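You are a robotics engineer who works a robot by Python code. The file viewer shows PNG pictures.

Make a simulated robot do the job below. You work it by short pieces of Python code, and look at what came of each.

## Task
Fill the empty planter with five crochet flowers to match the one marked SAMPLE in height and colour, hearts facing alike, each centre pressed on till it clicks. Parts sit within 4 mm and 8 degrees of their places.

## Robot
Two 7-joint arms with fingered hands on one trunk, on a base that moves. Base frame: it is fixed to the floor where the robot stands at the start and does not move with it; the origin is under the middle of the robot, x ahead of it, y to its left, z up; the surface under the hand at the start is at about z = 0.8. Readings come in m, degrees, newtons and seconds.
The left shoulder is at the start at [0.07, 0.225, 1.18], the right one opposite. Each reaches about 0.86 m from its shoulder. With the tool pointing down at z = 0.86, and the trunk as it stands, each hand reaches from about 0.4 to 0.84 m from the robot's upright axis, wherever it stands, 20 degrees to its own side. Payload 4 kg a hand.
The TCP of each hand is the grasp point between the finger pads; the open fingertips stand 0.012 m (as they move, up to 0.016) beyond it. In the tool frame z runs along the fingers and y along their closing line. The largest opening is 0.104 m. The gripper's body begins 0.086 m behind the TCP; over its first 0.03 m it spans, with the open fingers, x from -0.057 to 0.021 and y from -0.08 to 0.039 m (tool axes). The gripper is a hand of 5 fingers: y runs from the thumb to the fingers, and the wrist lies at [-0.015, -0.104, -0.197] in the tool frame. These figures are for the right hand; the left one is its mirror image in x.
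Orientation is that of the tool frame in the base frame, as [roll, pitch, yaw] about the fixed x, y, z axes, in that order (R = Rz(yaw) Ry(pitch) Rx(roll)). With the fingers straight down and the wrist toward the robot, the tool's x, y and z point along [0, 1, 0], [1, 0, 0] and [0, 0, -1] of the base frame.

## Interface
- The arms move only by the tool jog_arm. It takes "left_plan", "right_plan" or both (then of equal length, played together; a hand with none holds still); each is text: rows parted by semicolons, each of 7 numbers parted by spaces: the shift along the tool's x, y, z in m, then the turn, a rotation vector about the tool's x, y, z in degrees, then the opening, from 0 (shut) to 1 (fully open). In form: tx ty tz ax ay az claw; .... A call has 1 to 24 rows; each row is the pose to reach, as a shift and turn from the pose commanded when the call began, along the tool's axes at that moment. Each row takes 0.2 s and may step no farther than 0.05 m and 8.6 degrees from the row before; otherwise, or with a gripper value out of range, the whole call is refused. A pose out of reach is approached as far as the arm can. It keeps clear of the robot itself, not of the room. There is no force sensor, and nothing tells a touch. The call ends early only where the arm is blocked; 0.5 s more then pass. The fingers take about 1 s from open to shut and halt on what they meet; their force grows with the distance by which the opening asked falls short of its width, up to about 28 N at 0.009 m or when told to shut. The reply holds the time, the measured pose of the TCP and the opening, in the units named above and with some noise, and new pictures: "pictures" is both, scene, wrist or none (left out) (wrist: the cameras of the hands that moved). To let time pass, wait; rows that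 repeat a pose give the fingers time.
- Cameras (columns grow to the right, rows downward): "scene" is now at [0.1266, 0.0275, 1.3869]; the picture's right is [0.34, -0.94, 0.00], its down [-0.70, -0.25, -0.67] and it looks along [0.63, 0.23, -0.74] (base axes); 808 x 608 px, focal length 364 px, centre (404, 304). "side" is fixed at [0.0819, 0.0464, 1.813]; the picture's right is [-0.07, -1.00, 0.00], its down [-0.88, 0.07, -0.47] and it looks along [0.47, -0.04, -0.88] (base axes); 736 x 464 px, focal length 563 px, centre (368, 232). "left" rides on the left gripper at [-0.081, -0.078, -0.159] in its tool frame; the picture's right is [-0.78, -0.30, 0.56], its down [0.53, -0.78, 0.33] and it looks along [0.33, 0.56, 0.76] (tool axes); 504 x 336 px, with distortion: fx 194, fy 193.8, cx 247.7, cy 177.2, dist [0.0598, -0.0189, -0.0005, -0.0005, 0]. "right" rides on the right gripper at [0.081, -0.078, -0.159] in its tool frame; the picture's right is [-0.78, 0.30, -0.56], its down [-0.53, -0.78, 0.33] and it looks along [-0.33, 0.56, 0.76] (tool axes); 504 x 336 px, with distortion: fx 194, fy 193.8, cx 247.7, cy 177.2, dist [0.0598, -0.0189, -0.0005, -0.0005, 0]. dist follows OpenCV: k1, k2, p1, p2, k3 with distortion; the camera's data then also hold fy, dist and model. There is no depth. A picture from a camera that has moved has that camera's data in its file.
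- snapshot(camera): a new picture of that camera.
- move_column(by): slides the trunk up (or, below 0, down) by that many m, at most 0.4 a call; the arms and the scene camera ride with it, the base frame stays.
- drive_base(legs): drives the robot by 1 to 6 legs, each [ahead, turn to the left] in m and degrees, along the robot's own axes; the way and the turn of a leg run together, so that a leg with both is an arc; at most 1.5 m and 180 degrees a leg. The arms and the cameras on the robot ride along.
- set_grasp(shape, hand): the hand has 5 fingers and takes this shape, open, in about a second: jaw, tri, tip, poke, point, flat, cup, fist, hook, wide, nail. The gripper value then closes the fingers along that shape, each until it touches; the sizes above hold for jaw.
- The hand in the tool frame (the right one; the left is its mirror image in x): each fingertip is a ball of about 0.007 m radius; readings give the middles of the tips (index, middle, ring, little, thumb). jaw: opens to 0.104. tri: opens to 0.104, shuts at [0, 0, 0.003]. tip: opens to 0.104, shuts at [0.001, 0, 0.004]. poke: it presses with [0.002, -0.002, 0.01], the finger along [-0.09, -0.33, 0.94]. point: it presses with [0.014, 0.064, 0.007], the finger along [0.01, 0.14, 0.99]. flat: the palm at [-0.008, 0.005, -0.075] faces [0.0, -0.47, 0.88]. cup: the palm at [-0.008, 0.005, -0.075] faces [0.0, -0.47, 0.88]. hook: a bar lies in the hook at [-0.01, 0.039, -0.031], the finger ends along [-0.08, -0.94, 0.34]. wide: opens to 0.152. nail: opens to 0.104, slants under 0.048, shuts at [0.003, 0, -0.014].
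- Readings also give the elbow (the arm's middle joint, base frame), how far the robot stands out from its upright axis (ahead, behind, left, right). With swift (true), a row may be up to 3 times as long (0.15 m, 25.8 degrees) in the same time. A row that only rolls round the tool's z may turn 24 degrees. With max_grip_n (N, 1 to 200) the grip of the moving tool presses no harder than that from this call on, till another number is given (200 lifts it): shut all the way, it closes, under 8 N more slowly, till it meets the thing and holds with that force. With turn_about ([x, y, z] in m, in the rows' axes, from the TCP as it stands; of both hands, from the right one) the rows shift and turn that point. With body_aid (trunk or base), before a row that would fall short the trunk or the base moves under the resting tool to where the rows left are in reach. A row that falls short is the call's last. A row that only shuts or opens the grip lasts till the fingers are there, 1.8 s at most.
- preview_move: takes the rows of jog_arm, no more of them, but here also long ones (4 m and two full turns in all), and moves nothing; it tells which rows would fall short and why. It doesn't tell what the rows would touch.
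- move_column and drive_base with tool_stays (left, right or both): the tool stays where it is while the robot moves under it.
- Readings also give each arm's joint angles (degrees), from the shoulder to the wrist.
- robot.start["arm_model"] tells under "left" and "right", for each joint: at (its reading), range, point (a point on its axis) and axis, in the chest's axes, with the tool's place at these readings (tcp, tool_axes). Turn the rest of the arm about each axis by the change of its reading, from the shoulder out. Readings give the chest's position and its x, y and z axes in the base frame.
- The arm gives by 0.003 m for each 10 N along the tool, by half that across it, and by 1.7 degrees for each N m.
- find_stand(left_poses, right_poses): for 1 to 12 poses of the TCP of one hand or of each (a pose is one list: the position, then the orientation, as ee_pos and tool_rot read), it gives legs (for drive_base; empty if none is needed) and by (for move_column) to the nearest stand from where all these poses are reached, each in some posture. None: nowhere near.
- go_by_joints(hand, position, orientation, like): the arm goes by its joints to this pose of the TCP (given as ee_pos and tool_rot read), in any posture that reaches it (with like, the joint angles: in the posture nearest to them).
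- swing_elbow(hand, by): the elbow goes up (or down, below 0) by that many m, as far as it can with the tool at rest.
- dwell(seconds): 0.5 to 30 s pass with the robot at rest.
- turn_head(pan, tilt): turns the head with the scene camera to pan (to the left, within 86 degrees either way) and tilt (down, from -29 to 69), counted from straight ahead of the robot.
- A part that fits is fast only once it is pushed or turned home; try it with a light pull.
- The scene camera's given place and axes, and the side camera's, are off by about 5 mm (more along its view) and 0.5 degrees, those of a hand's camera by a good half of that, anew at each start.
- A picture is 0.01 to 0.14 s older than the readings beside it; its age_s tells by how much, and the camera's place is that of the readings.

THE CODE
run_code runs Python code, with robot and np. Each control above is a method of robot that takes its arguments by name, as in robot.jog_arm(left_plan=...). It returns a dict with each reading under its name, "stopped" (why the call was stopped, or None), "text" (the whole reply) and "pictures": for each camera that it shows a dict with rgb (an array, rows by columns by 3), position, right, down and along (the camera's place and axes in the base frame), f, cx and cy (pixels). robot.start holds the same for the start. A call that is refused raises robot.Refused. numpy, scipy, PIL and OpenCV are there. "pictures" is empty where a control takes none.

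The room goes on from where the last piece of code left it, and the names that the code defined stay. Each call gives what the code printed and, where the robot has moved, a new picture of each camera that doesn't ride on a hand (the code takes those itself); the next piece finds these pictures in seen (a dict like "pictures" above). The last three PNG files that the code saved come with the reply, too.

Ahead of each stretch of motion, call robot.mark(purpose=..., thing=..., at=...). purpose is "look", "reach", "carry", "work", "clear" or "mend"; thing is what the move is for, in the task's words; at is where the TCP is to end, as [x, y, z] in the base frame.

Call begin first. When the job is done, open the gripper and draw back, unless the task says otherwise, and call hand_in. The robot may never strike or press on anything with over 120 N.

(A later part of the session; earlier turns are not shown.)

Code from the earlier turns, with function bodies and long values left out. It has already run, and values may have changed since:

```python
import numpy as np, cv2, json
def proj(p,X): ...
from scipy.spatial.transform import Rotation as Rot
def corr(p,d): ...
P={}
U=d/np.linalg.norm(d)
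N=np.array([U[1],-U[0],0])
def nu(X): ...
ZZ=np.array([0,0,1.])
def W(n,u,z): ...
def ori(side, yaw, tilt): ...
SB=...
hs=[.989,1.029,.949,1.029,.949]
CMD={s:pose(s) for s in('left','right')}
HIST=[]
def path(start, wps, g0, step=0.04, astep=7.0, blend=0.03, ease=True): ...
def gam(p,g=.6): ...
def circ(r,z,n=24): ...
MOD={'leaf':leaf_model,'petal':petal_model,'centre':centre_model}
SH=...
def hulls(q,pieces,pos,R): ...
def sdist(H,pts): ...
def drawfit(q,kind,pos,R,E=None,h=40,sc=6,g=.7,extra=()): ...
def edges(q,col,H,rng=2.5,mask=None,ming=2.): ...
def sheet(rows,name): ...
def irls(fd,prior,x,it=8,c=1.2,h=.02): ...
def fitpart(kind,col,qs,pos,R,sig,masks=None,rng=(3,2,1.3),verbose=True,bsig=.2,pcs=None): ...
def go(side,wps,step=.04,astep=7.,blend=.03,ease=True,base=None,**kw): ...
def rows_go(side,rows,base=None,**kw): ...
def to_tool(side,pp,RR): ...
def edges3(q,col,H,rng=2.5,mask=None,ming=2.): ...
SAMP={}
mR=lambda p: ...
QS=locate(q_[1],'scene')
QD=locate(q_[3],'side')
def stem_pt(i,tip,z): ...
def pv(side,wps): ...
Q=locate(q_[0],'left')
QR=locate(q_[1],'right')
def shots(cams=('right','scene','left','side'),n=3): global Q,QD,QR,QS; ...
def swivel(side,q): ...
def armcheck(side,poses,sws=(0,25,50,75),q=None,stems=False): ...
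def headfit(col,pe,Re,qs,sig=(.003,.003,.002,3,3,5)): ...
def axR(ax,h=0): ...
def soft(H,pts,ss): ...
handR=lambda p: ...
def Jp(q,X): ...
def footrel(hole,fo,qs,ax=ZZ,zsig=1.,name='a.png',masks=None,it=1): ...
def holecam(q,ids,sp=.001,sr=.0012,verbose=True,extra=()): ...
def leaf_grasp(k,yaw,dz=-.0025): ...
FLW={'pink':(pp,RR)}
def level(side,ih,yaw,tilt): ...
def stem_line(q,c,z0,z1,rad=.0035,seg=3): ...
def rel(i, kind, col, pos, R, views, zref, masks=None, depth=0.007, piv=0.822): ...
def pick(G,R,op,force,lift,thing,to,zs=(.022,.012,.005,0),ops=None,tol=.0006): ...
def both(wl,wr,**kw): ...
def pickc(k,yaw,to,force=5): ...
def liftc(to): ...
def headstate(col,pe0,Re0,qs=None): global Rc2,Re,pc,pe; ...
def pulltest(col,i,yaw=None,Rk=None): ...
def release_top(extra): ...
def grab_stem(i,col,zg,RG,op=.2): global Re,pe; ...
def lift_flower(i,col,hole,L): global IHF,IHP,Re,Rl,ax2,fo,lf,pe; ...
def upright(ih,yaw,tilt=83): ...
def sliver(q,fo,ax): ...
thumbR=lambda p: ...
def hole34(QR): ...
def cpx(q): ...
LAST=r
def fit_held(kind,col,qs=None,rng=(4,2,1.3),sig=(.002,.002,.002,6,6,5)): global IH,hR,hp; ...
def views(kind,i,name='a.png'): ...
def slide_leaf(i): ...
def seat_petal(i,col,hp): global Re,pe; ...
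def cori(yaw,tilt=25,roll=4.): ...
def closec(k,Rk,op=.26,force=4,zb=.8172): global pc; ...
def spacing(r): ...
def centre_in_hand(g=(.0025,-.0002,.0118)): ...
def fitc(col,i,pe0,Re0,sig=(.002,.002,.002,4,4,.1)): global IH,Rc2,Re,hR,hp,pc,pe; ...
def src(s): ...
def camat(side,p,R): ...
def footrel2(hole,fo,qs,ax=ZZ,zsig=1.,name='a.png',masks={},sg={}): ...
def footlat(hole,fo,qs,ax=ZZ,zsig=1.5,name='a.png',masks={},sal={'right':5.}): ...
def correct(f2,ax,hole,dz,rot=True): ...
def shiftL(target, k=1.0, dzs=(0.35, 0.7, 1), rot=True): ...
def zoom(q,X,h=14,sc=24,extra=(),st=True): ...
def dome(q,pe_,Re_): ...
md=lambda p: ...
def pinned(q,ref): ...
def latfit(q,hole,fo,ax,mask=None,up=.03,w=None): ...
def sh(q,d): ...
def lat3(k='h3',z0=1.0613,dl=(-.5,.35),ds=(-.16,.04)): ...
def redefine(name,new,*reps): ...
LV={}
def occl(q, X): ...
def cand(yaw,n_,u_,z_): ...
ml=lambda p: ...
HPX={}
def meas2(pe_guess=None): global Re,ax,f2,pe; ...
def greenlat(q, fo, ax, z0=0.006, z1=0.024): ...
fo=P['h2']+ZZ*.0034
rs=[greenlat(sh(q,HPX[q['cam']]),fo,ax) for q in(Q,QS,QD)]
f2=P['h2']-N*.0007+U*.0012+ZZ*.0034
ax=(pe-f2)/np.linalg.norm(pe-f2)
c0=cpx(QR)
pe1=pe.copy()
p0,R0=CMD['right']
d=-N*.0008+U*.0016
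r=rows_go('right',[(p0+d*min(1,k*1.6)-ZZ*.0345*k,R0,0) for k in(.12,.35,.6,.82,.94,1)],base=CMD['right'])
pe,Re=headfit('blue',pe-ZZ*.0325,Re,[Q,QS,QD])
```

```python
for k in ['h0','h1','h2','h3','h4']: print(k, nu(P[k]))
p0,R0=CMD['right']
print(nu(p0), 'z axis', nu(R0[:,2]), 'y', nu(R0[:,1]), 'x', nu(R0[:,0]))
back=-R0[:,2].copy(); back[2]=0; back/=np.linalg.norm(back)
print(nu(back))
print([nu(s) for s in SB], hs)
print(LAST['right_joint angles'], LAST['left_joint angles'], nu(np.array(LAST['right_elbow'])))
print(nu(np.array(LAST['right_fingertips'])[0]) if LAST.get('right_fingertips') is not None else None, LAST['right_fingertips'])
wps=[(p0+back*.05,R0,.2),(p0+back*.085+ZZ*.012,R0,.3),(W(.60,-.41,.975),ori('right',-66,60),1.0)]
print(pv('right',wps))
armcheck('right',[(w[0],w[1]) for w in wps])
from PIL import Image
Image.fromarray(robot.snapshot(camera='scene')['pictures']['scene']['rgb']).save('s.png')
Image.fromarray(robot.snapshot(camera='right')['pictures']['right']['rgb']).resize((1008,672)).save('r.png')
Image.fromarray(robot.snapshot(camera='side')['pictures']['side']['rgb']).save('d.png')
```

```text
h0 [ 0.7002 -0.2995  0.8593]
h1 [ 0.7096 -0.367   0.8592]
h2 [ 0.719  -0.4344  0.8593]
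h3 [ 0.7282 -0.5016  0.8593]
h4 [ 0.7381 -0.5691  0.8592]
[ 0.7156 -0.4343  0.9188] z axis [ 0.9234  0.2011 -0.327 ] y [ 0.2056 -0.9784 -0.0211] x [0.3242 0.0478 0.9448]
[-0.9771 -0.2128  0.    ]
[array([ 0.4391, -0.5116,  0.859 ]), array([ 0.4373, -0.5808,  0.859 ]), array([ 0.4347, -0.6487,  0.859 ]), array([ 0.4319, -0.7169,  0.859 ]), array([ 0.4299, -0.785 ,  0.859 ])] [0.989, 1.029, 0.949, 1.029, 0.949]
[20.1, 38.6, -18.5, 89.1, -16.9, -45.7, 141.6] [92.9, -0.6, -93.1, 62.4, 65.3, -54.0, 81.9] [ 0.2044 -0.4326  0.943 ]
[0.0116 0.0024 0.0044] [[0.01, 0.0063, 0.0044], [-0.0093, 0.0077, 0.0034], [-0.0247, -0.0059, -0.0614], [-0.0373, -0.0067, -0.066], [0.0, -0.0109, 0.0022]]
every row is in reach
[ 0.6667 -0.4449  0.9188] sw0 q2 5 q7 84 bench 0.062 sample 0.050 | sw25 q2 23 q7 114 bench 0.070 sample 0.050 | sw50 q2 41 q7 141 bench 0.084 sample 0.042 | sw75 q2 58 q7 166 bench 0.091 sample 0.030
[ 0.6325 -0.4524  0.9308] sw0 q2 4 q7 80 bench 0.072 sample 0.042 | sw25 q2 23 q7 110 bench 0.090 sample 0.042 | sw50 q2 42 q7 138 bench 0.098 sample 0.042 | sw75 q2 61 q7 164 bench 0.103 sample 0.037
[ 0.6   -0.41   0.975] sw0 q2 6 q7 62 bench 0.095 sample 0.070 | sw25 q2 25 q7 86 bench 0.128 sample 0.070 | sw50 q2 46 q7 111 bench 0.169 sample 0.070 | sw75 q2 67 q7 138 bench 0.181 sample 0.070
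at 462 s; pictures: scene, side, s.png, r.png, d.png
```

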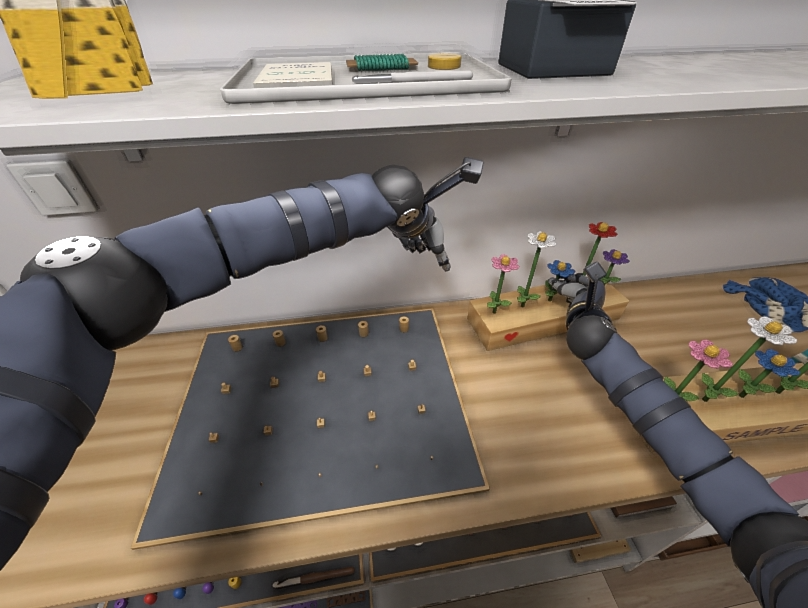

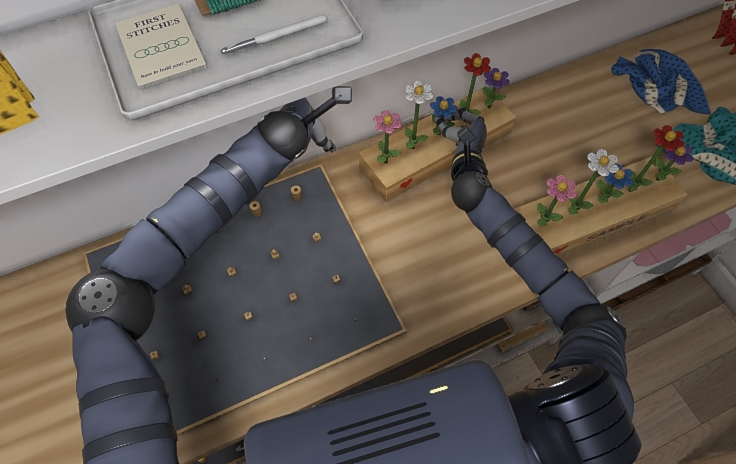

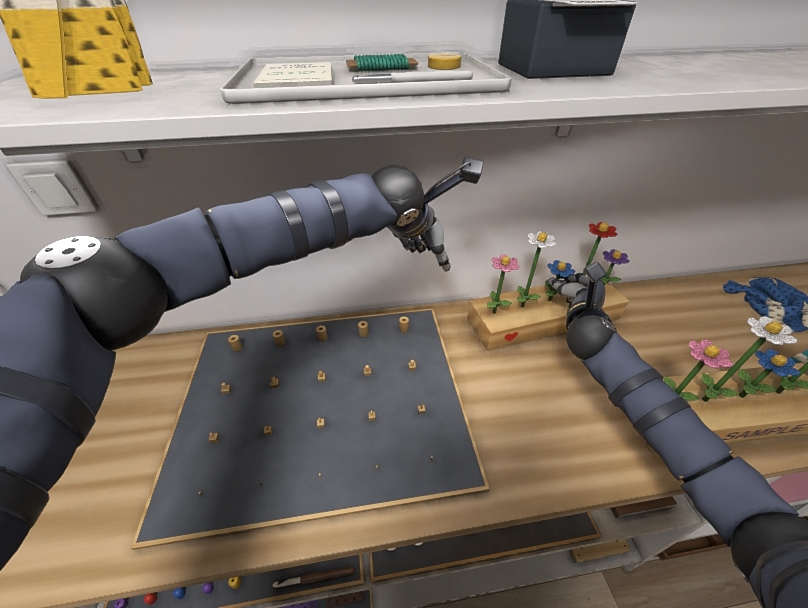

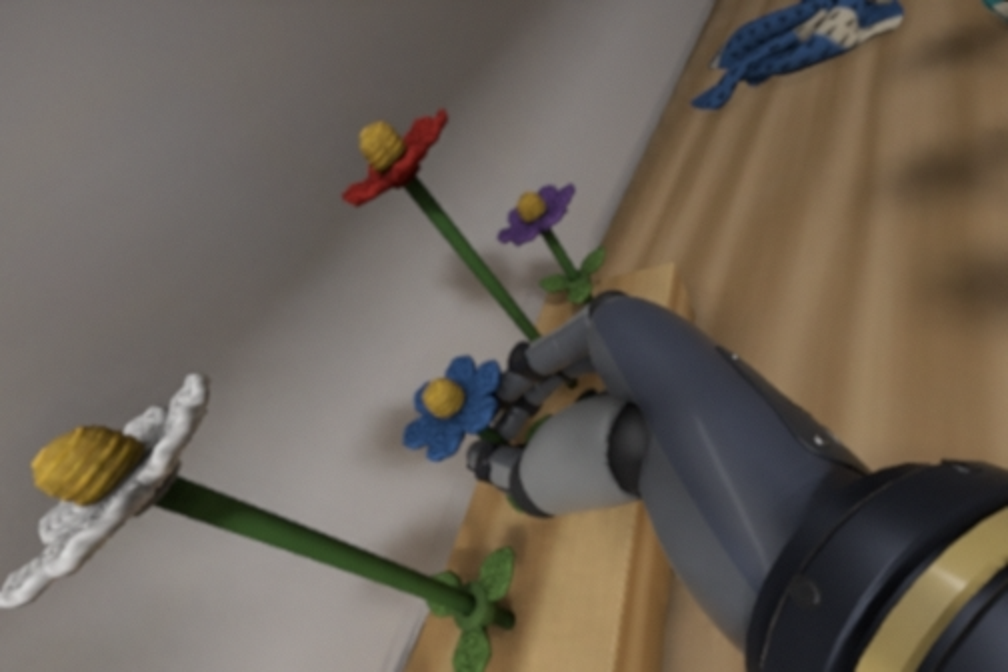

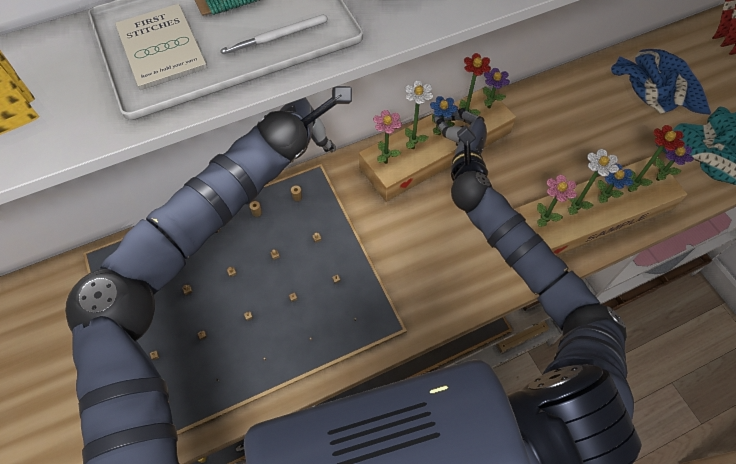

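```python
p0,R0=CMD['right']
pend=p0+back*.08+ZZ*.008
robot.mark(purpose='clear',thing='blue flower',at=[float(x) for x in pend])
rows=[(p0,R0,.19)]+path((p0,R0),[(p0+back*.045,R0,.19),(pend,R0,.25)],.19,step=.025,blend=.015)
r=rows_go('right',rows,base=CMD['right'])
shots(('right','scene','side'))
print(FLW.keys())
for c,v in FLW.items(): print(c, nu(v[0]) if isinstance(v,(tuple,list)) else v)
Image.fromarray(robot.snapshot(camera='right')['pictures']['right']['rgb']).resize((1008,672)).save('r.png')
```

```text
right nuz [ 0.6368 -0.4511  0.9231] yaw -77.9  err vs cmd mm [-0.7  0.2 -3.7] deg 0.37 gap 0.022 q [3.7, 47.4, -10.7, 104.9, -15.0, -48.8, 146.2] elbow [ 0.1283 -0.4726  0.959 ] t 464.8 rows 6
no landmarks
right true [ 0.6368 -0.4511  0.9231] minus cmd [-0.7  0.2 -3.7] deg 0.37 d [0. 0. 0.]
dict_keys(['pink', 'purple', 'white', 'red'])
pink [ 0.7008 -0.2996  0.9869]
purple [ 0.7387 -0.5694  0.946 ]
white [ 0.7078 -0.3655  1.0291]
red [ 0.7246 -0.5001  1.0269]
at 465 s; pictures: scene, side, r.png
```

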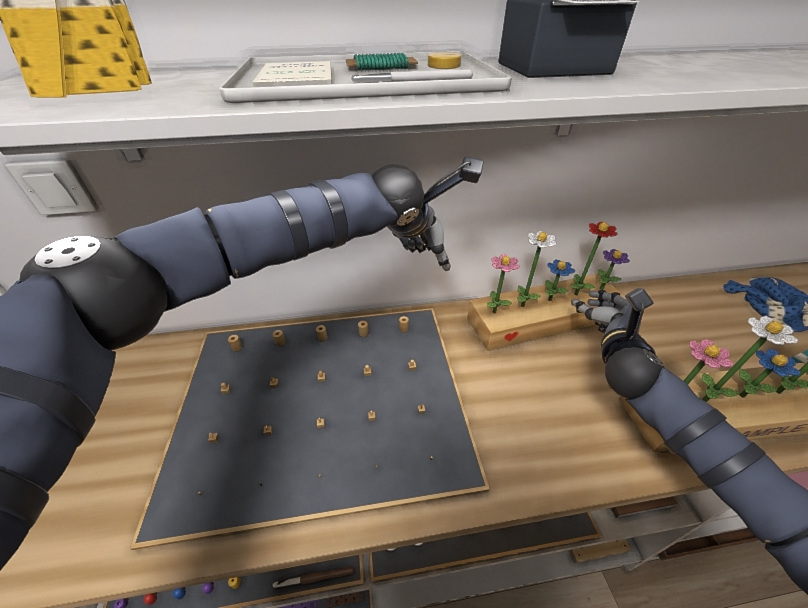

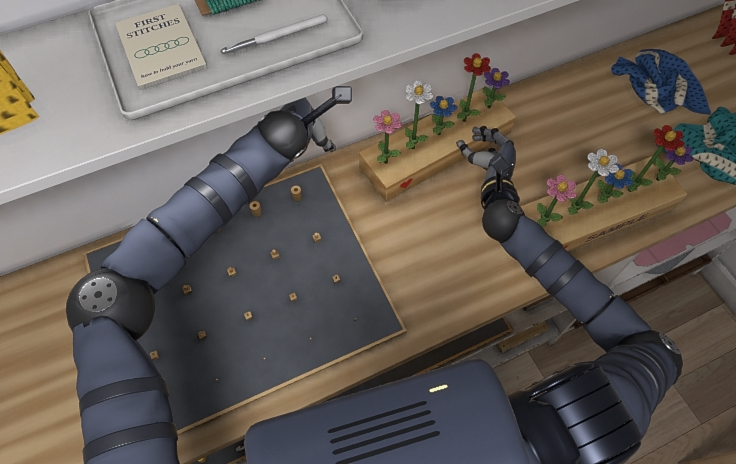

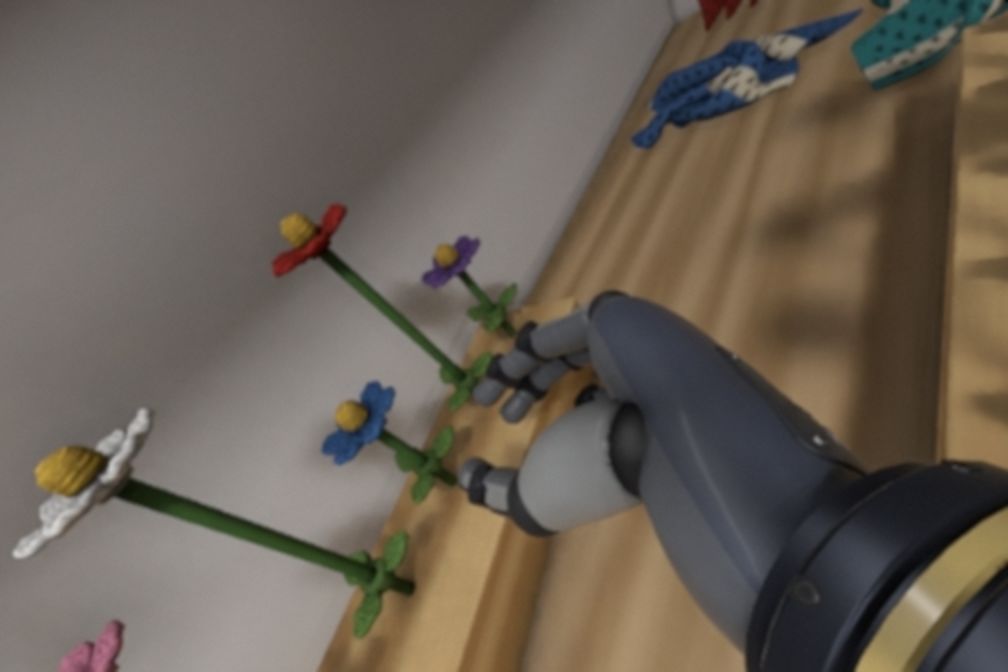

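```python
print(SAMP if not isinstance(SAMP,dict) else {k:(nu(v[0]) if isinstance(v,(tuple,list)) else v) for k,v in SAMP.items()})
print({k:nu(v[0]) for k,v in LV.items()})
pb,Rb=headfit('blue',pe,Re,[QS,QD,QR]); print('blue',nu(pb),'axis',nu(Rb[:,2]))
for c,v in FLW.items():
    p_,R_=headfit(c,v[0],v[1],[QS,QD,QR] if c!='pink' else [QS,QD]); print(c,nu(p_),'moved mm',(nu(p_-v[0])*1000).round(1),'axis',nu(R_[:,2]))
```

```text
{0: array([ 0.4375, -0.5103,  0.9899]), 1: array([ 0.4345, -0.5779,  1.0303]), 2: array([ 0.4328, -0.6471,  0.9485]), 3: array([ 0.4306, -0.7152,  1.0283]), 4: array([ 0.4281, -0.7833,  0.9483])}
{'pink': array([ 0.7003, -0.2992,  0.8924]), 'white': array([ 0.709 , -0.3669,  0.892 ]), 'red': array([ 0.7277, -0.5013,  0.8914]), 'purple': array([ 0.7379, -0.5691,  0.8924])}
petal nuz [ 0.7196 -0.434   0.9447] head -6.3 axis [-0.025  0.012  1.   ] n [49, 69, 92] rms 0.59 sd [0.31 0.11 0.2  0.34 0.42 0.46] bias [-0.05 -0.1   0.07]
blue [ 0.7196 -0.434   0.9447] axis [-0.0247  0.0119  0.9996]
petal nuz [ 0.7014 -0.2999  0.9865] head 46.2 axis [0.002 0.001 1.   ] n [66, 71] rms 0.37 sd [0.56 0.16 0.51 0.63 0.68 0.58] bias [ 0.16 -0.01]
pink [ 0.7014 -0.2999  0.9865] moved mm [ 0.6 -0.4 -0.4] axis [0.0024 0.0006 1.    ]
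petal nuz [ 0.7409 -0.5714  0.9435] head -83.6 axis [-0.007  0.007  1.   ] n [55, 60, 64] rms 0.34 sd [0.44 0.18 0.26 0.4  0.5  0.6 ] bias [-0.14 -0.02  0.16]
purple [ 0.7409 -0.5714  0.9435] moved mm [ 2.2 -2.1 -2.5] axis [-0.0074  0.0073  0.9999]
petal nuz [ 0.7092 -0.3661  1.0268] head -20.2 axis [-0.002  0.009  1.   ] n [57, 65, 147] rms 0.60 sd [0.18 0.14 0.05 0.17 0.23 0.47] bias [-0.25 -0.25  0.4 ]
white [ 0.7092 -0.3661  1.0268] moved mm [ 1.3 -0.6 -2.3] axis [-0.0024  0.0094  1.    ]
petal nuz [ 0.726  -0.5005  1.0253] head -24.9 axis [-0.058  0.026  0.998] n [63, 71, 78] rms 0.36 sd [0.24 0.12 0.08 0.21 0.4  0.47] bias [-0.17 -0.18  0.15]
red [ 0.726  -0.5005  1.0253] moved mm [ 1.4 -0.4 -1.6] axis [-0.0577  0.0258  0.998 ]
at 465 s; pictures: none, as the robot has not moved
```

```python
FLW['blue']=(pb,Rb)
order=['pink','white','blue','red','purple']
RES={}
for i,c in enumerate(order):
    v=FLW[c]
    p_,R_,_=fitpart('petal',c,[QS,QD],v[0],v[1],[.003,.003,.003,3,3,5],rng=(4,2,1.3),verbose=False)
    RES[c]=(p_,R_)
    print(c,nu(p_),'off hole mm',((nu(p_)-nu(P['h%d'%i]))[:2]*1000).round(1),'sample z',SAMP[i][2] if not isinstance(SAMP[i],tuple) else nu(SAMP[i][0])[2], 'dome',dome(QS,p_,R_))
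def crop(q,X,h=(90,70),sc=5):
    c=proj(q,X).round().astype(int); a=gam(q,.8)['rgb']
    x0=max(c[0]-h[0],0); y0=max(c[1]-h[1],0)
    return cv2.resize(a[y0:c[1]+h[1],x0:c[0]+h[0]],None,fx=sc,fy=sc,interpolation=cv2.INTER_CUBIC)
sheet([[crop(QS,P['h2']+ZZ*.06,(100,75),5),crop(QD,P['h2']+ZZ*.06,(100,75),5)]],'a.png')
sheet([[crop(QR,P['h2']+ZZ*.07,(110,110),5)]],'b.png')
```

```text
pink [ 0.7014 -0.2999  0.9865] off hole mm [ 1.3 -0.4] sample z 0.989867454975607 dome (np.float64(1.21), 13)
white [ 0.7075 -0.3659  1.0293] off hole mm [-2.1  1. ] sample z 1.030325617558017 dome (np.float64(0.16), 12)
blue [ 0.7183 -0.4339  0.9473] off hole mm [-0.7  0.5] sample z 0.9485083672223737 dome (np.float64(2.54), 13)
red [ 0.7236 -0.4989  1.0279] off hole mm [-4.6  2.8] sample z 1.0282505045985117 dome (np.float64(1.17), 13)
purple [ 0.7376 -0.5685  0.9477] off hole mm [-0.4  0.6] sample z 0.9482745873001015 dome (np.float64(1.84), 13)
at 465 s; pictures: a.png, b.png
```

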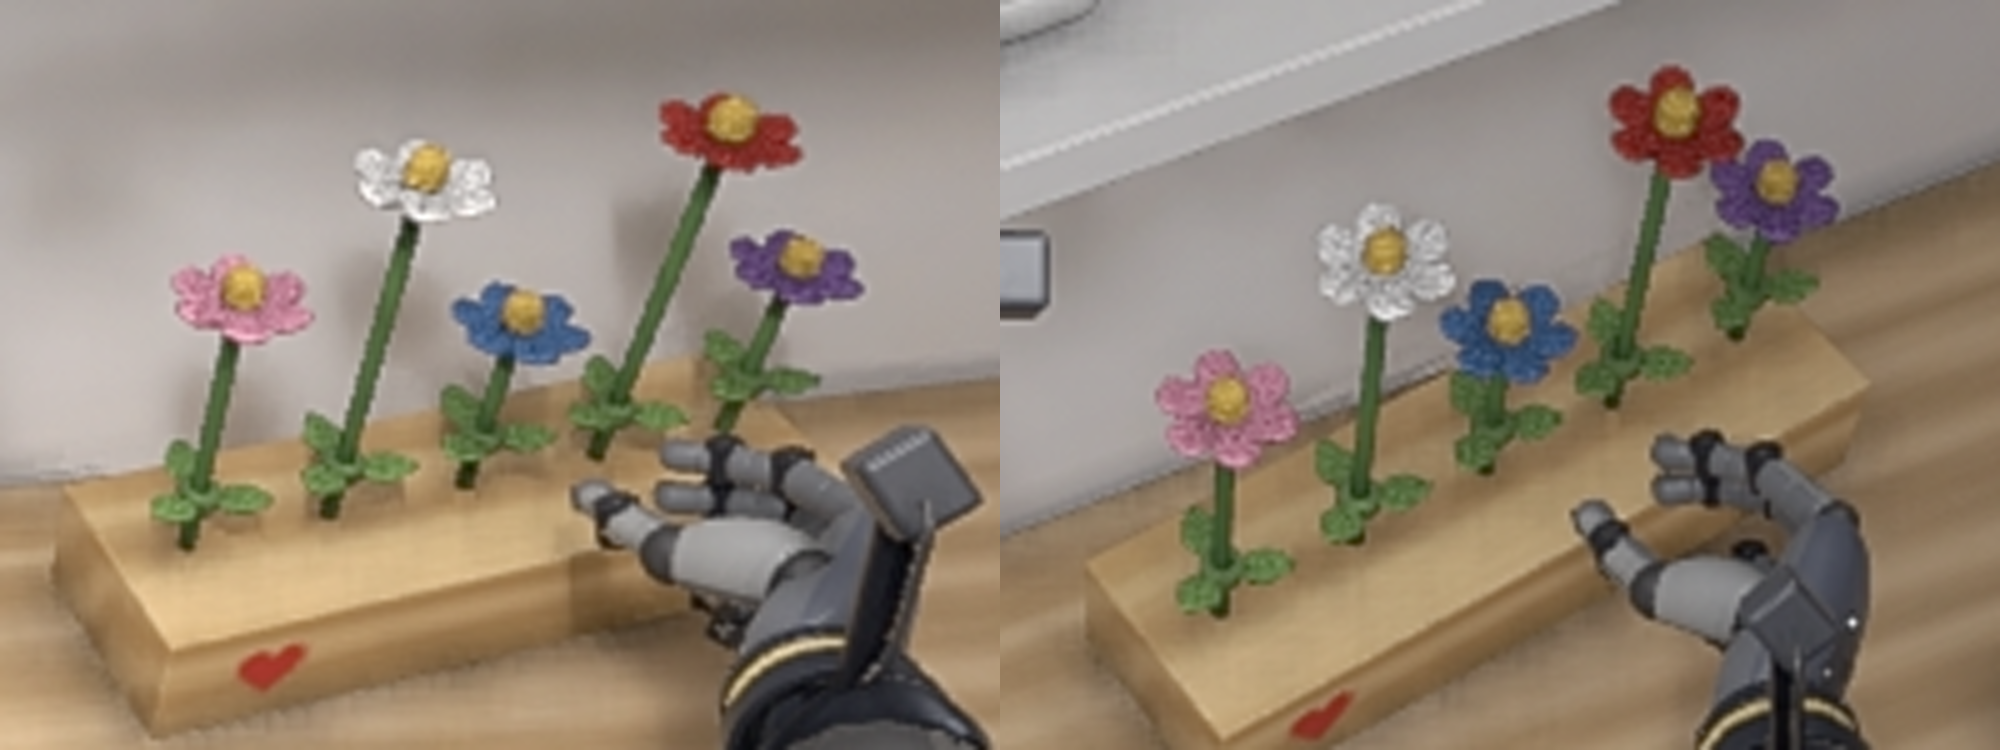

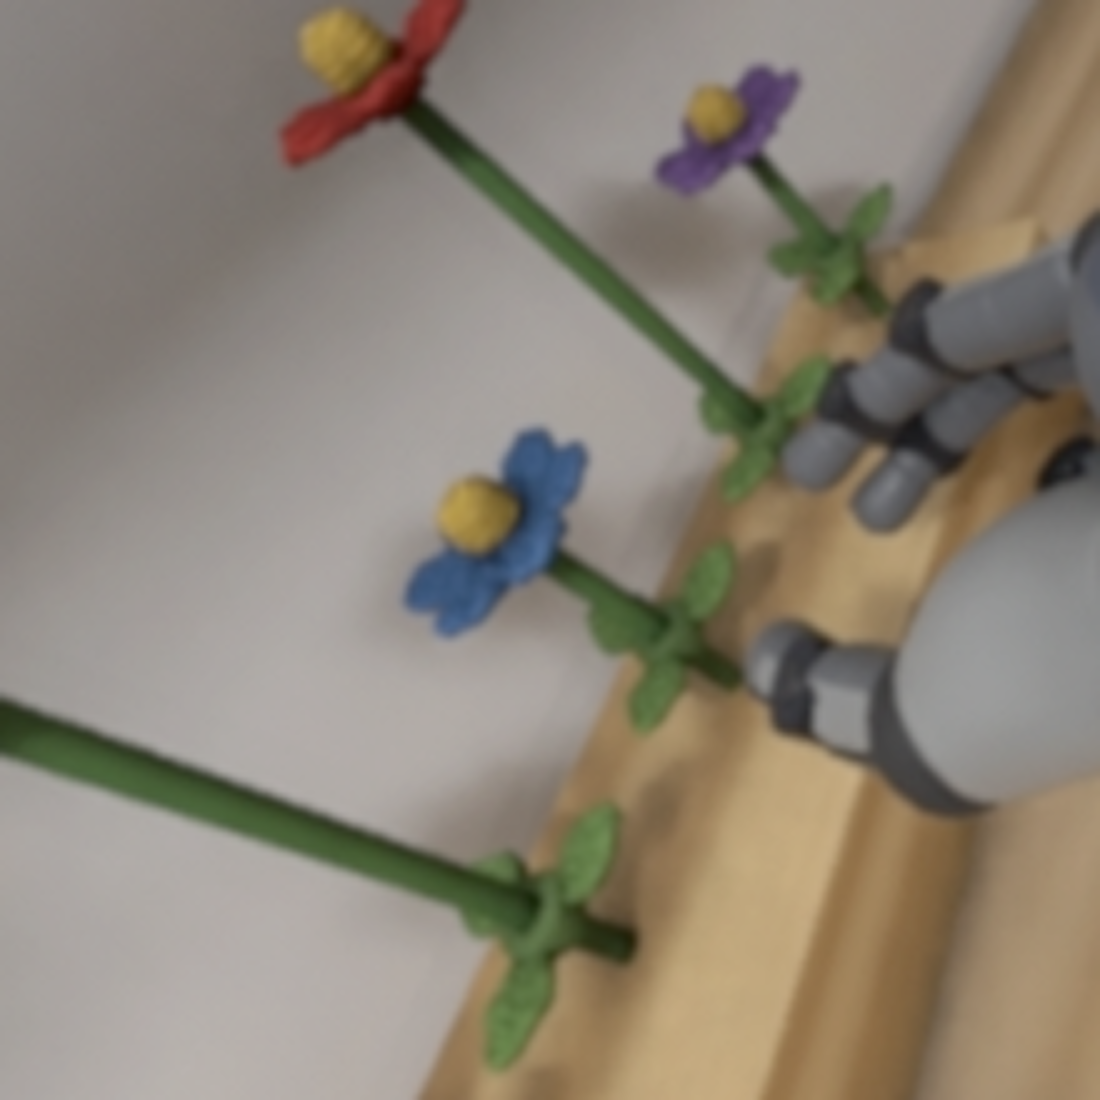

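```python
shots(('left','right','scene','side'),n=5)
for q,nm in ((Q,'left'),(QR,'right'),(QS,'scene'),(QD,'side')):
    print(nm,nu(np.array(q['position'])),[proj(q,RES[c][0]).round(0) for c in order])
Image.fromarray(gam(Q,.8)['rgb']).resize((1512,1008),Image.BICUBIC).save('l.png')
```

```text
left true [ 0.6912 -0.171   1.0208] minus cmd [ 1.2 -1.  -1.2] deg 0.31 d [0.4 0.2 0.1]
no landmarks
right true [ 0.6368 -0.4511  0.9231] minus cmd [-0.7  0.2 -3.7] deg 0.37 d [0. 0. 0.]
left [ 0.6086 -0.1795  1.2025] [array([352., 177.]), array([422., 128.]), array([429., 149.]), array([526.,  76.]), array([507., 107.])]
right [ 0.5002 -0.4068  1.0555] [array([ 31., 354.]), array([ 41., 237.]), array([178., 209.]), array([153., 118.]), array([224., 130.])]
scene [ 0.1644 -0.0242  1.3955] [array([505., 263.]), array([541., 239.]), array([561., 268.]), array([602., 230.]), array([615., 256.])]
side [0.0895 0.0153 1.8196] [array([387., 121.]), array([418.,  92.]), array([443., 106.]), array([477.,  64.]), array([496.,  78.])]
at 465 s; pictures: l.png
```

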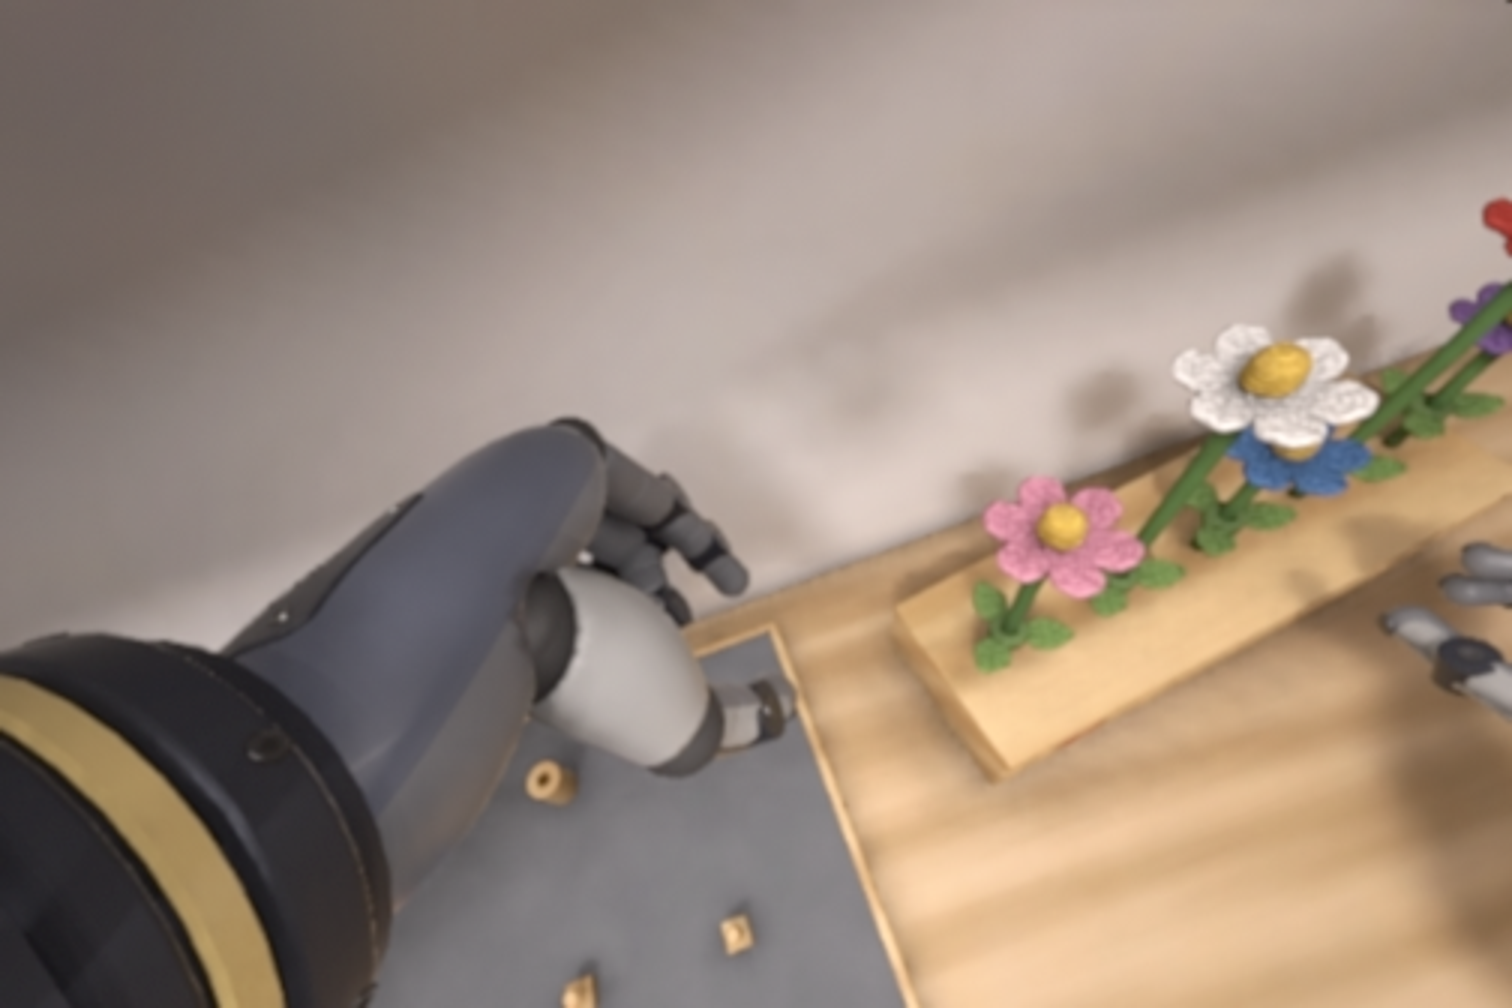

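```python
# joint fit of five heads + right camera offset
from scipy.optimize import least_squares
qs={'R':QR,'S':QS,'D':QD,'L':Q}
use={'pink':'SDL','white':'RSDL','blue':'RSD','red':'RSD','purple':'RSD'}
pcs=MOD['petal'](SH['petal'])
base_={c:(RES[c][0].copy(),RES[c][1].copy()) for c in order}
x=np.zeros(30+6+20)
def ps(x,i): c=order[i]; y=x[6*i:6*i+6]; return base_[c][0]+y[:3]/1000,Rot.from_rotvec(np.radians(y[3:])).as_matrix()@base_[c][1]
def cam(x,k): return corr(QR,x[30:36]/1000) if k=='R' else qs[k]
sg=np.r_[np.tile([4,4,3,3,3,5],5),[1.5]*3,[4]*3,[.2]*20]
x[32]=2
for rg in (4,2,1.3):
    E={(i,k):edges(cam(x,k),order[i],hulls(cam(x,k),pcs,*ps(x,i)),rg,None) for i in range(5) for k in use[order[i]]}
    def f(x):
        cs={k:cam(x,k) for k in 'RSDL'}
        return np.concatenate([(sdist(hulls(cs[k],pcs,*ps(x,i)),e)-x[36+4*i+'RSDL'.index(k)])/.5 for (i,k),e in E.items() if len(e)])
    x,C,res=irls(f,sg,x,c=1.2 if rg<2.5 else 3)
print('cam',x[30:36].round(2))
for i,c in enumerate(order):
    p_,R_=ps(x,i); print(c,nu(p_),'off hole',((nu(p_)-nu(P['h%d'%i]))[:2]*1000).round(1),'axis',nu(R_[:,2]).round(3),'sd',np.sqrt(np.diag(C))[6*i:6*i+3].round(2))
QRc=cam(x,'R'); JF={c:ps(x,i) for i,c in enumerate(order)}
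```

```text
cam [-1.21 -1.62 -0.12  0.77 -1.18 -2.14]
pink [ 0.6998 -0.2995  0.988 ] off hole [-0.4 -0. ] axis [-0.001  0.005  1.   ] sd [0.19 0.11 0.27]
white [ 0.7078 -0.366   1.0289] off hole [-1.8  1. ] axis [-0.02   0.006  1.   ] sd [0.17 0.13 0.17]
blue [ 0.7182 -0.4339  0.9474] off hole [-0.7  0.5] axis [-0.018  0.003  1.   ] sd [0.38 0.14 0.3 ]
red [ 0.7237 -0.4991  1.0277] off hole [-4.5  2.6] axis [-0.057  0.024  0.998] sd [0.33 0.16 0.21]
purple [ 0.7377 -0.5687  0.9475] off hole [-0.3  0.4] axis [-0.01  0.01  1.  ] sd [0.55 0.25 0.42]
at 465 s; pictures: none, as the robot has not moved
```

```python
def stemfit(i,views,verbose=True):
    h=P['h%d'%i]; x=np.zeros(4+2*len(views)); top=JF[order[i]][0]
    x[2:4]=(nu(top)-nu(h))[:2]*1000
    Ltop=top[2]-h[2]
    def axis(x,z): t=z/Ltop; o=(x[:2]*(1-t)+x[2:4]*t)/1000; return h+N*o[0]+U*o[1]+ZZ*z
    def hl(q,x,z0,z1): return hulls(q,[np.r_[circ(.00365,0)+axis(x,z0),circ(.00365,0)+axis(x,z1)]],np.zeros(3),np.eye(3))
    for rg in (3,1.8,1.2):
        E=[]
        for q,z0,z1 in views:
            a,n,e=edges3(q,'green',hl(q,x,z0,z1),rg,None,2.)
            ax=proj(q,axis(x,z1))-proj(q,axis(x,z0)); ax/=np.linalg.norm(ax); kk=np.abs(n@ax)<.2
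            E.append(e[kk])
        def f(x):
            out=[]
            for j,((q,z0,z1),e) in enumerate(zip(views,E)):
                if not len(e): continue
                zs=np.linspace(z0-.01,z1+.01,25); cl=np.array([proj(q,axis(x,z)) for z in zs])
                d=e[:,None]-cl[None]; k=np.clip(np.linalg.norm(d,axis=2).argmin(1),1,23)
                t=cl[k+1]-cl[k-1]; t/=np.linalg.norm(t,axis=1)[:,None]; nn=np.c_[-t[:,1],t[:,0]]
                s=((e-cl[k])*nn).sum(1)-x[4+2*j]
                v=axis(x,0)-q['position']; lat=np.cross(v,ZZ); lat/=np.linalg.norm(lat)
                w=np.array([abs((proj(q,axis(x,zs[m])+lat*.00365)-cl[m])@n_) for m,n_ in zip(k,nn)])
                out.append((np.abs(s)-w-x[5+2*j])/.35)
            return np.concatenate(out)
        x,C,res=irls(f,np.r_[.4,.4,8,8,np.tile([.5,.4],len(views))],x,c=1.5)
    if verbose: print(order[i],'foot',x[:2].round(2),'top',x[2:4].round(2),'sd',np.sqrt(np.diag(C))[2:4].round(2),'n',[len(e) for e in E],'off',x[4:].round(2),'rms %.2f'%(np.median(np.abs(res))*.35*1.48))
    return x
stemfit(3,[(QRc,.05,.152),(QS,.05,.148),(QD,.055,.135),(Q,.065,.135)])
stemfit(3,[(QRc,.05,.152),(Q,.065,.135)])
stemfit(1,[(QRc,.05,.15),(QS,.05,.148),(QD,.055,.135),(Q,.06,.125)])
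stemfit(1,[(QRc,.05,.15),(Q,.06,.125)])
for c,(qq) in (('red',[QS,QD]),('white',[QS,QD]),('red',[QS,QD,QRc]),('white',[QS,QD,QRc,Q])):
    p_=JF[c][0].copy(); p_[2]=1.027
    p2,_,_=fitpart('petal',c,qq,p_,JF[c][1],[.005,.005,.0001,3,3,5],rng=(4,2,1.3),verbose=False)
    print(c,len(qq),((nu(p2)-nu(P['h%d'%order.index(c)]))[:2]*1000).round(1))
print(SH)
```

```text
red foot [-0.    0.02] top [-3.91  2.5 ] sd [0.4  0.34] n [148, 83, 54, 85] off [ 0.02  0.03 -0.22  0.11 -0.01  0.14  0.11  0.18] rms 0.13
red foot [-0.03 -0.01] top [-3.9   2.44] sd [0.41 0.35] n [148, 85] off [-0.01  0.02  0.09  0.18] rms 0.12
white foot [-0.15  0.12] top [-0.41  0.2 ] sd [0.26 0.11] n [153, 84, 53, 55] off [-0.38  0.13 -0.02  0.11  0.16  0.14  0.24  0.15] rms 0.11
white foot [-0.12  0.17] top [-0.55  0.19] sd [0.42 0.21] n [153, 54] off [-0.34  0.13  0.2   0.15] rms 0.08
red 2 [-3.8  2.1]
white 2 [ 0.  -0.4]
red 3 [-3.9  2.2]
white 4 [-1.3  0.3]
{'leaf': array([ 9.291 ,  4.6357,  7.3265, 30.0786,  7.396 ,  9.165 ,  7.3481,  4.4109, -3.0656,  0.2115,  2.    ]), 'petal': array([27.7272,  8.3565,  8.8687,  2.    ,  0.2218,  1.4605]), 'centre': array([ 8.1, 12.6,  7.5,  2.2]), 'holder': array([10.0687, 29.337 ]), 'stem0': array([116.  ,   3.65,   1.9 ,  17.5 ,   7.  ,  60.  ,   3.  ]), 'stem1': array([156.  ,   3.65,   1.9 ,  17.5 ,   7.  ,  60.  ,   3.  ]), 'stem2': array([196.  ,   3.65,   1.9 ,  17.5 ,   7.  ,  60.  ,   3.  ]), 'stem3': array([116.  ,   3.65,   1.9 ,  17.5 ,   7.  ,  60.  ,   3.  ]), 'stem4': array([196.  ,   3.65,   1.9 ,  17.5 ,   7.  ,  60.  ,   3.  ])}
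at 465 s; pictures: none, as the robot has not moved
```

```python
for h in HIST:
    if h[0]=='right':
        a=nu(h[1])
        if a[0]>.6 and a[1]<-.46:
            R=h[2]; y=nu(R[:,1]); print(a,'yaw %.0f'%np.degrees(np.arctan2(y[1],y[0])),'tilt %.0f'%np.degrees(np.arccos(-R[2,2])))
print([ (j['range']) for j in robot.start['arm_model']['right']['joints']] if 'joints' in robot.start['arm_model']['right'] else robot.start['arm_model']['right'])
for yaw in (-78,-90,-100,-110):
    print(yaw); R=ori('right',yaw,70); b=-R[:,2].copy(); b[2]=0; b/=np.linalg.norm(b)
    pt=P['h3']+ZZ*(.985-P['h3'][2])
    armcheck('right',[(pt+b*.06,R),(pt,R)])
```

```text
[ 0.6697 -0.4903  0.9743] yaw -104 tilt 83
[ 0.7351 -0.5691  0.9638] yaw -104 tilt 82
[ 0.7337 -0.5682  0.9558] yaw -104 tilt 82
[ 0.7323 -0.5681  0.9479] yaw -104 tilt 82
[ 0.7339 -0.5669  0.917 ] yaw -104 tilt 82
[ 0.7206 -0.4984  0.9939] yaw -96 tilt 83
[ 0.7265 -0.4981  0.9924] yaw -96 tilt 80
[ 0.7241 -0.4973  0.9812] yaw -96 tilt 80
[ 0.7271 -0.4976  0.9868] yaw -96 tilt 82
[ 0.7257 -0.4969  0.9845] yaw -96 tilt 80
[ 0.7247 -0.498   0.9812] yaw -96 tilt 80
[ 0.7243 -0.4992  0.9834] yaw -96 tilt 80
[ 0.7249 -0.4988  0.9849] yaw -96 tilt 78
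[ 0.7267 -0.4976  0.9788] yaw -96 tilt 78
[ 0.7242 -0.4988  0.947 ] yaw -96 tilt 78
[ 0.6915 -0.4949  0.9527] yaw -96 tilt 77
{'at': [91.34, 37.54, -59.31, 117.45, -112.24, 108.06, -111.28], 'range': [[-66.0, 170.0], [-23.0, 147.0], [-147.0, 147.0], [2.0, 144.0], [-164.0, 164.0], [-115.0, 115.0], [-172.0, 172.0]], 'point': [[0.0698, -0.1551, 0.0001], [0.0698, -0.2251, 0.0001], [0.1483, -0.2854, 0.0019], [0.3416, -0.4125, 0.0167], [0.3692, -0.3292, 0.067], [0.3879, -0.1424, 0.163], [0.421, -0.1424, 0.119]], 'axis': [[0.0, -1.0, -0.0001], [0.0237, 0.0001, -0.9997], [0.7927, -0.6094, 0.0187], [-0.3313, -0.4048, 0.8523], [0.0888, 0.8859, 0.4553], [-0.7441, 0.3628, -0.5609], [0.6019, 0.0, -0.7985]], 'slides': [False, False, False, False, False, False, False], 'tcp': [0.4924, -0.1274, -0.0343], 'tool_axes': [[0.0, 1.0, 0.0], [1.0, 0.0, 0.0002], [0.0002, 0.0, -1.0]]}
-78
[ 0.6695 -0.5141  0.985 ] sw0 q2 12 q7 73 bench 0.077 sample 0.001 | sw25 q2 29 q7 99 bench 0.108 sample -0.004 | sw50 q2 47 q7 126 bench 0.141 sample -0.008 | sw75 q2 65 q7 153 bench 0.158 sample -0.007
[ 0.7282 -0.5016  0.985 ] sw0 q2 13 q7 78 bench 0.075 sample 0.027 | sw25 q2 29 q7 104 bench 0.103 sample 0.007 | sw50 q2 46 q7 129 bench 0.137 sample -0.005 | sw75 q2 60 q7 154 bench 0.158 sample -0.003
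-90
[ 0.6682 -0.5016  0.985 ] sw0 q2 9 q7 94 bench 0.072 sample 0.051 | sw25 q2 27 q7 117 bench 0.100 sample 0.041 | sw50 q2 45 q7 139 bench 0.140 sample 0.029 | sw75 q2 62 q7 161 bench 0.158 sample 0.025
[ 0.7282 -0.5016  0.985 ] sw0 q2 10 q7 100 bench 0.072 sample 0.064 | sw25 q2 27 q7 121 bench 0.098 sample 0.042 | sw50 q2 43 q7 141 bench 0.130 sample 0.019 | sw75 q2 56 q7 161 bench 0.158 sample 0.016
-100
[ 0.6691 -0.4912  0.985 ] sw0 q2 7 q7 109 bench 0.068 sample 0.092 | sw25 q2 25 q7 128 bench 0.093 sample 0.074 | sw50 q2 43 q7 146 bench 0.132 sample 0.051 | sw75 q2 58 q7 166 bench 0.158 sample 0.042
[ 0.7282 -0.5016  0.985 ] sw0 q2 8 q7 115 bench 0.073 sample 0.095 | sw25 q2 25 q7 131 bench 0.094 sample 0.066 | sw50 q2 40 q7 148 bench 0.125 sample 0.036 | sw75 q2 52 q7 166 bench 0.158 sample 0.029
-110
[ 0.6718 -0.4811  0.985 ] sw0 q2 5 q7 122 bench 0.066 sample 0.129 | sw25 q2 23 q7 136 bench 0.088 sample 0.100 | sw50 q2 39 q7 152 bench 0.125 sample 0.066 | sw75 q2 52 q7 170 bench 0.158 sample 0.051
[ 0.7282 -0.5016  0.985 ] sw0 q2 7 q7 127 bench 0.076 sample 0.121 | sw25 q2 22 q7 139 bench 0.098 sample 0.085 | sw50 q2 37 q7 153 bench 0.130 sample 0.050 | sw75 q2 47 q7 169 bench 0.158 sample 0.040
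at 465 s; pictures: none, as the robot has not moved
```

```python
Rr=ori('right',-100,78); b=-Rr[:,2].copy(); b[2]=0; b/=np.linalg.norm(b)
zp=.987; t_=(zp-P['h3'][2])/(1.027-P['h3'][2])
stem_now=P['h3']+ZZ*(zp-P['h3'][2])+(N*-.0039+U*.0024)*t_
pg=stem_now-Rr@np.array([0,-.0015,.0025])
wps=[(pg+b*.06,Rr,.25),(pg,Rr,.25)]
print(pv('right',wps))
robot.mark(purpose='mend',thing='red flower (leaning in its hole)',at=[float(v) for v in pg])
r=go('right',wps,step=.025,astep=6,blend=.02)
shots(('right','left','scene','side'))
print('target',nu(pg))
sheet([[crop(QS,P['h3']+ZZ*.11,(70,60),6),crop(QD,P['h3']+ZZ*.11,(70,60),6)]],'a.png')
Image.fromarray(gam(QR,.8)['rgb']).resize((1260,840),Image.BICUBIC).save('r.png')
Image.fromarray(gam(Q,.8)['rgb']).resize((1260,840),Image.BICUBIC).save('l.png')
```

```text
every row is in reach
right nuz [ 0.7258 -0.5     0.9885] yaw -100.0  err vs cmd mm [3.2 0.9 1. ] deg 0.21 gap 0.022 q [28.6, 31.4, -14.1, 84.4, -33.8, -61.6, 148.4] elbow [ 0.2491 -0.3992  0.9451] t 466.8 rows 8
no landmarks
right true [ 0.7258 -0.5     0.9885] minus cmd [3.2 0.9 1. ] deg 0.21 d [0. 0. 0.]
left true [ 0.6911 -0.171   1.0209] minus cmd [ 1.1 -1.  -1.1] deg 0.30 d [0.4 0.2 0.1]
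target [ 0.7226 -0.5009  0.9875]
at 467 s; pictures: scene, side, a.png, r.png, l.png
```

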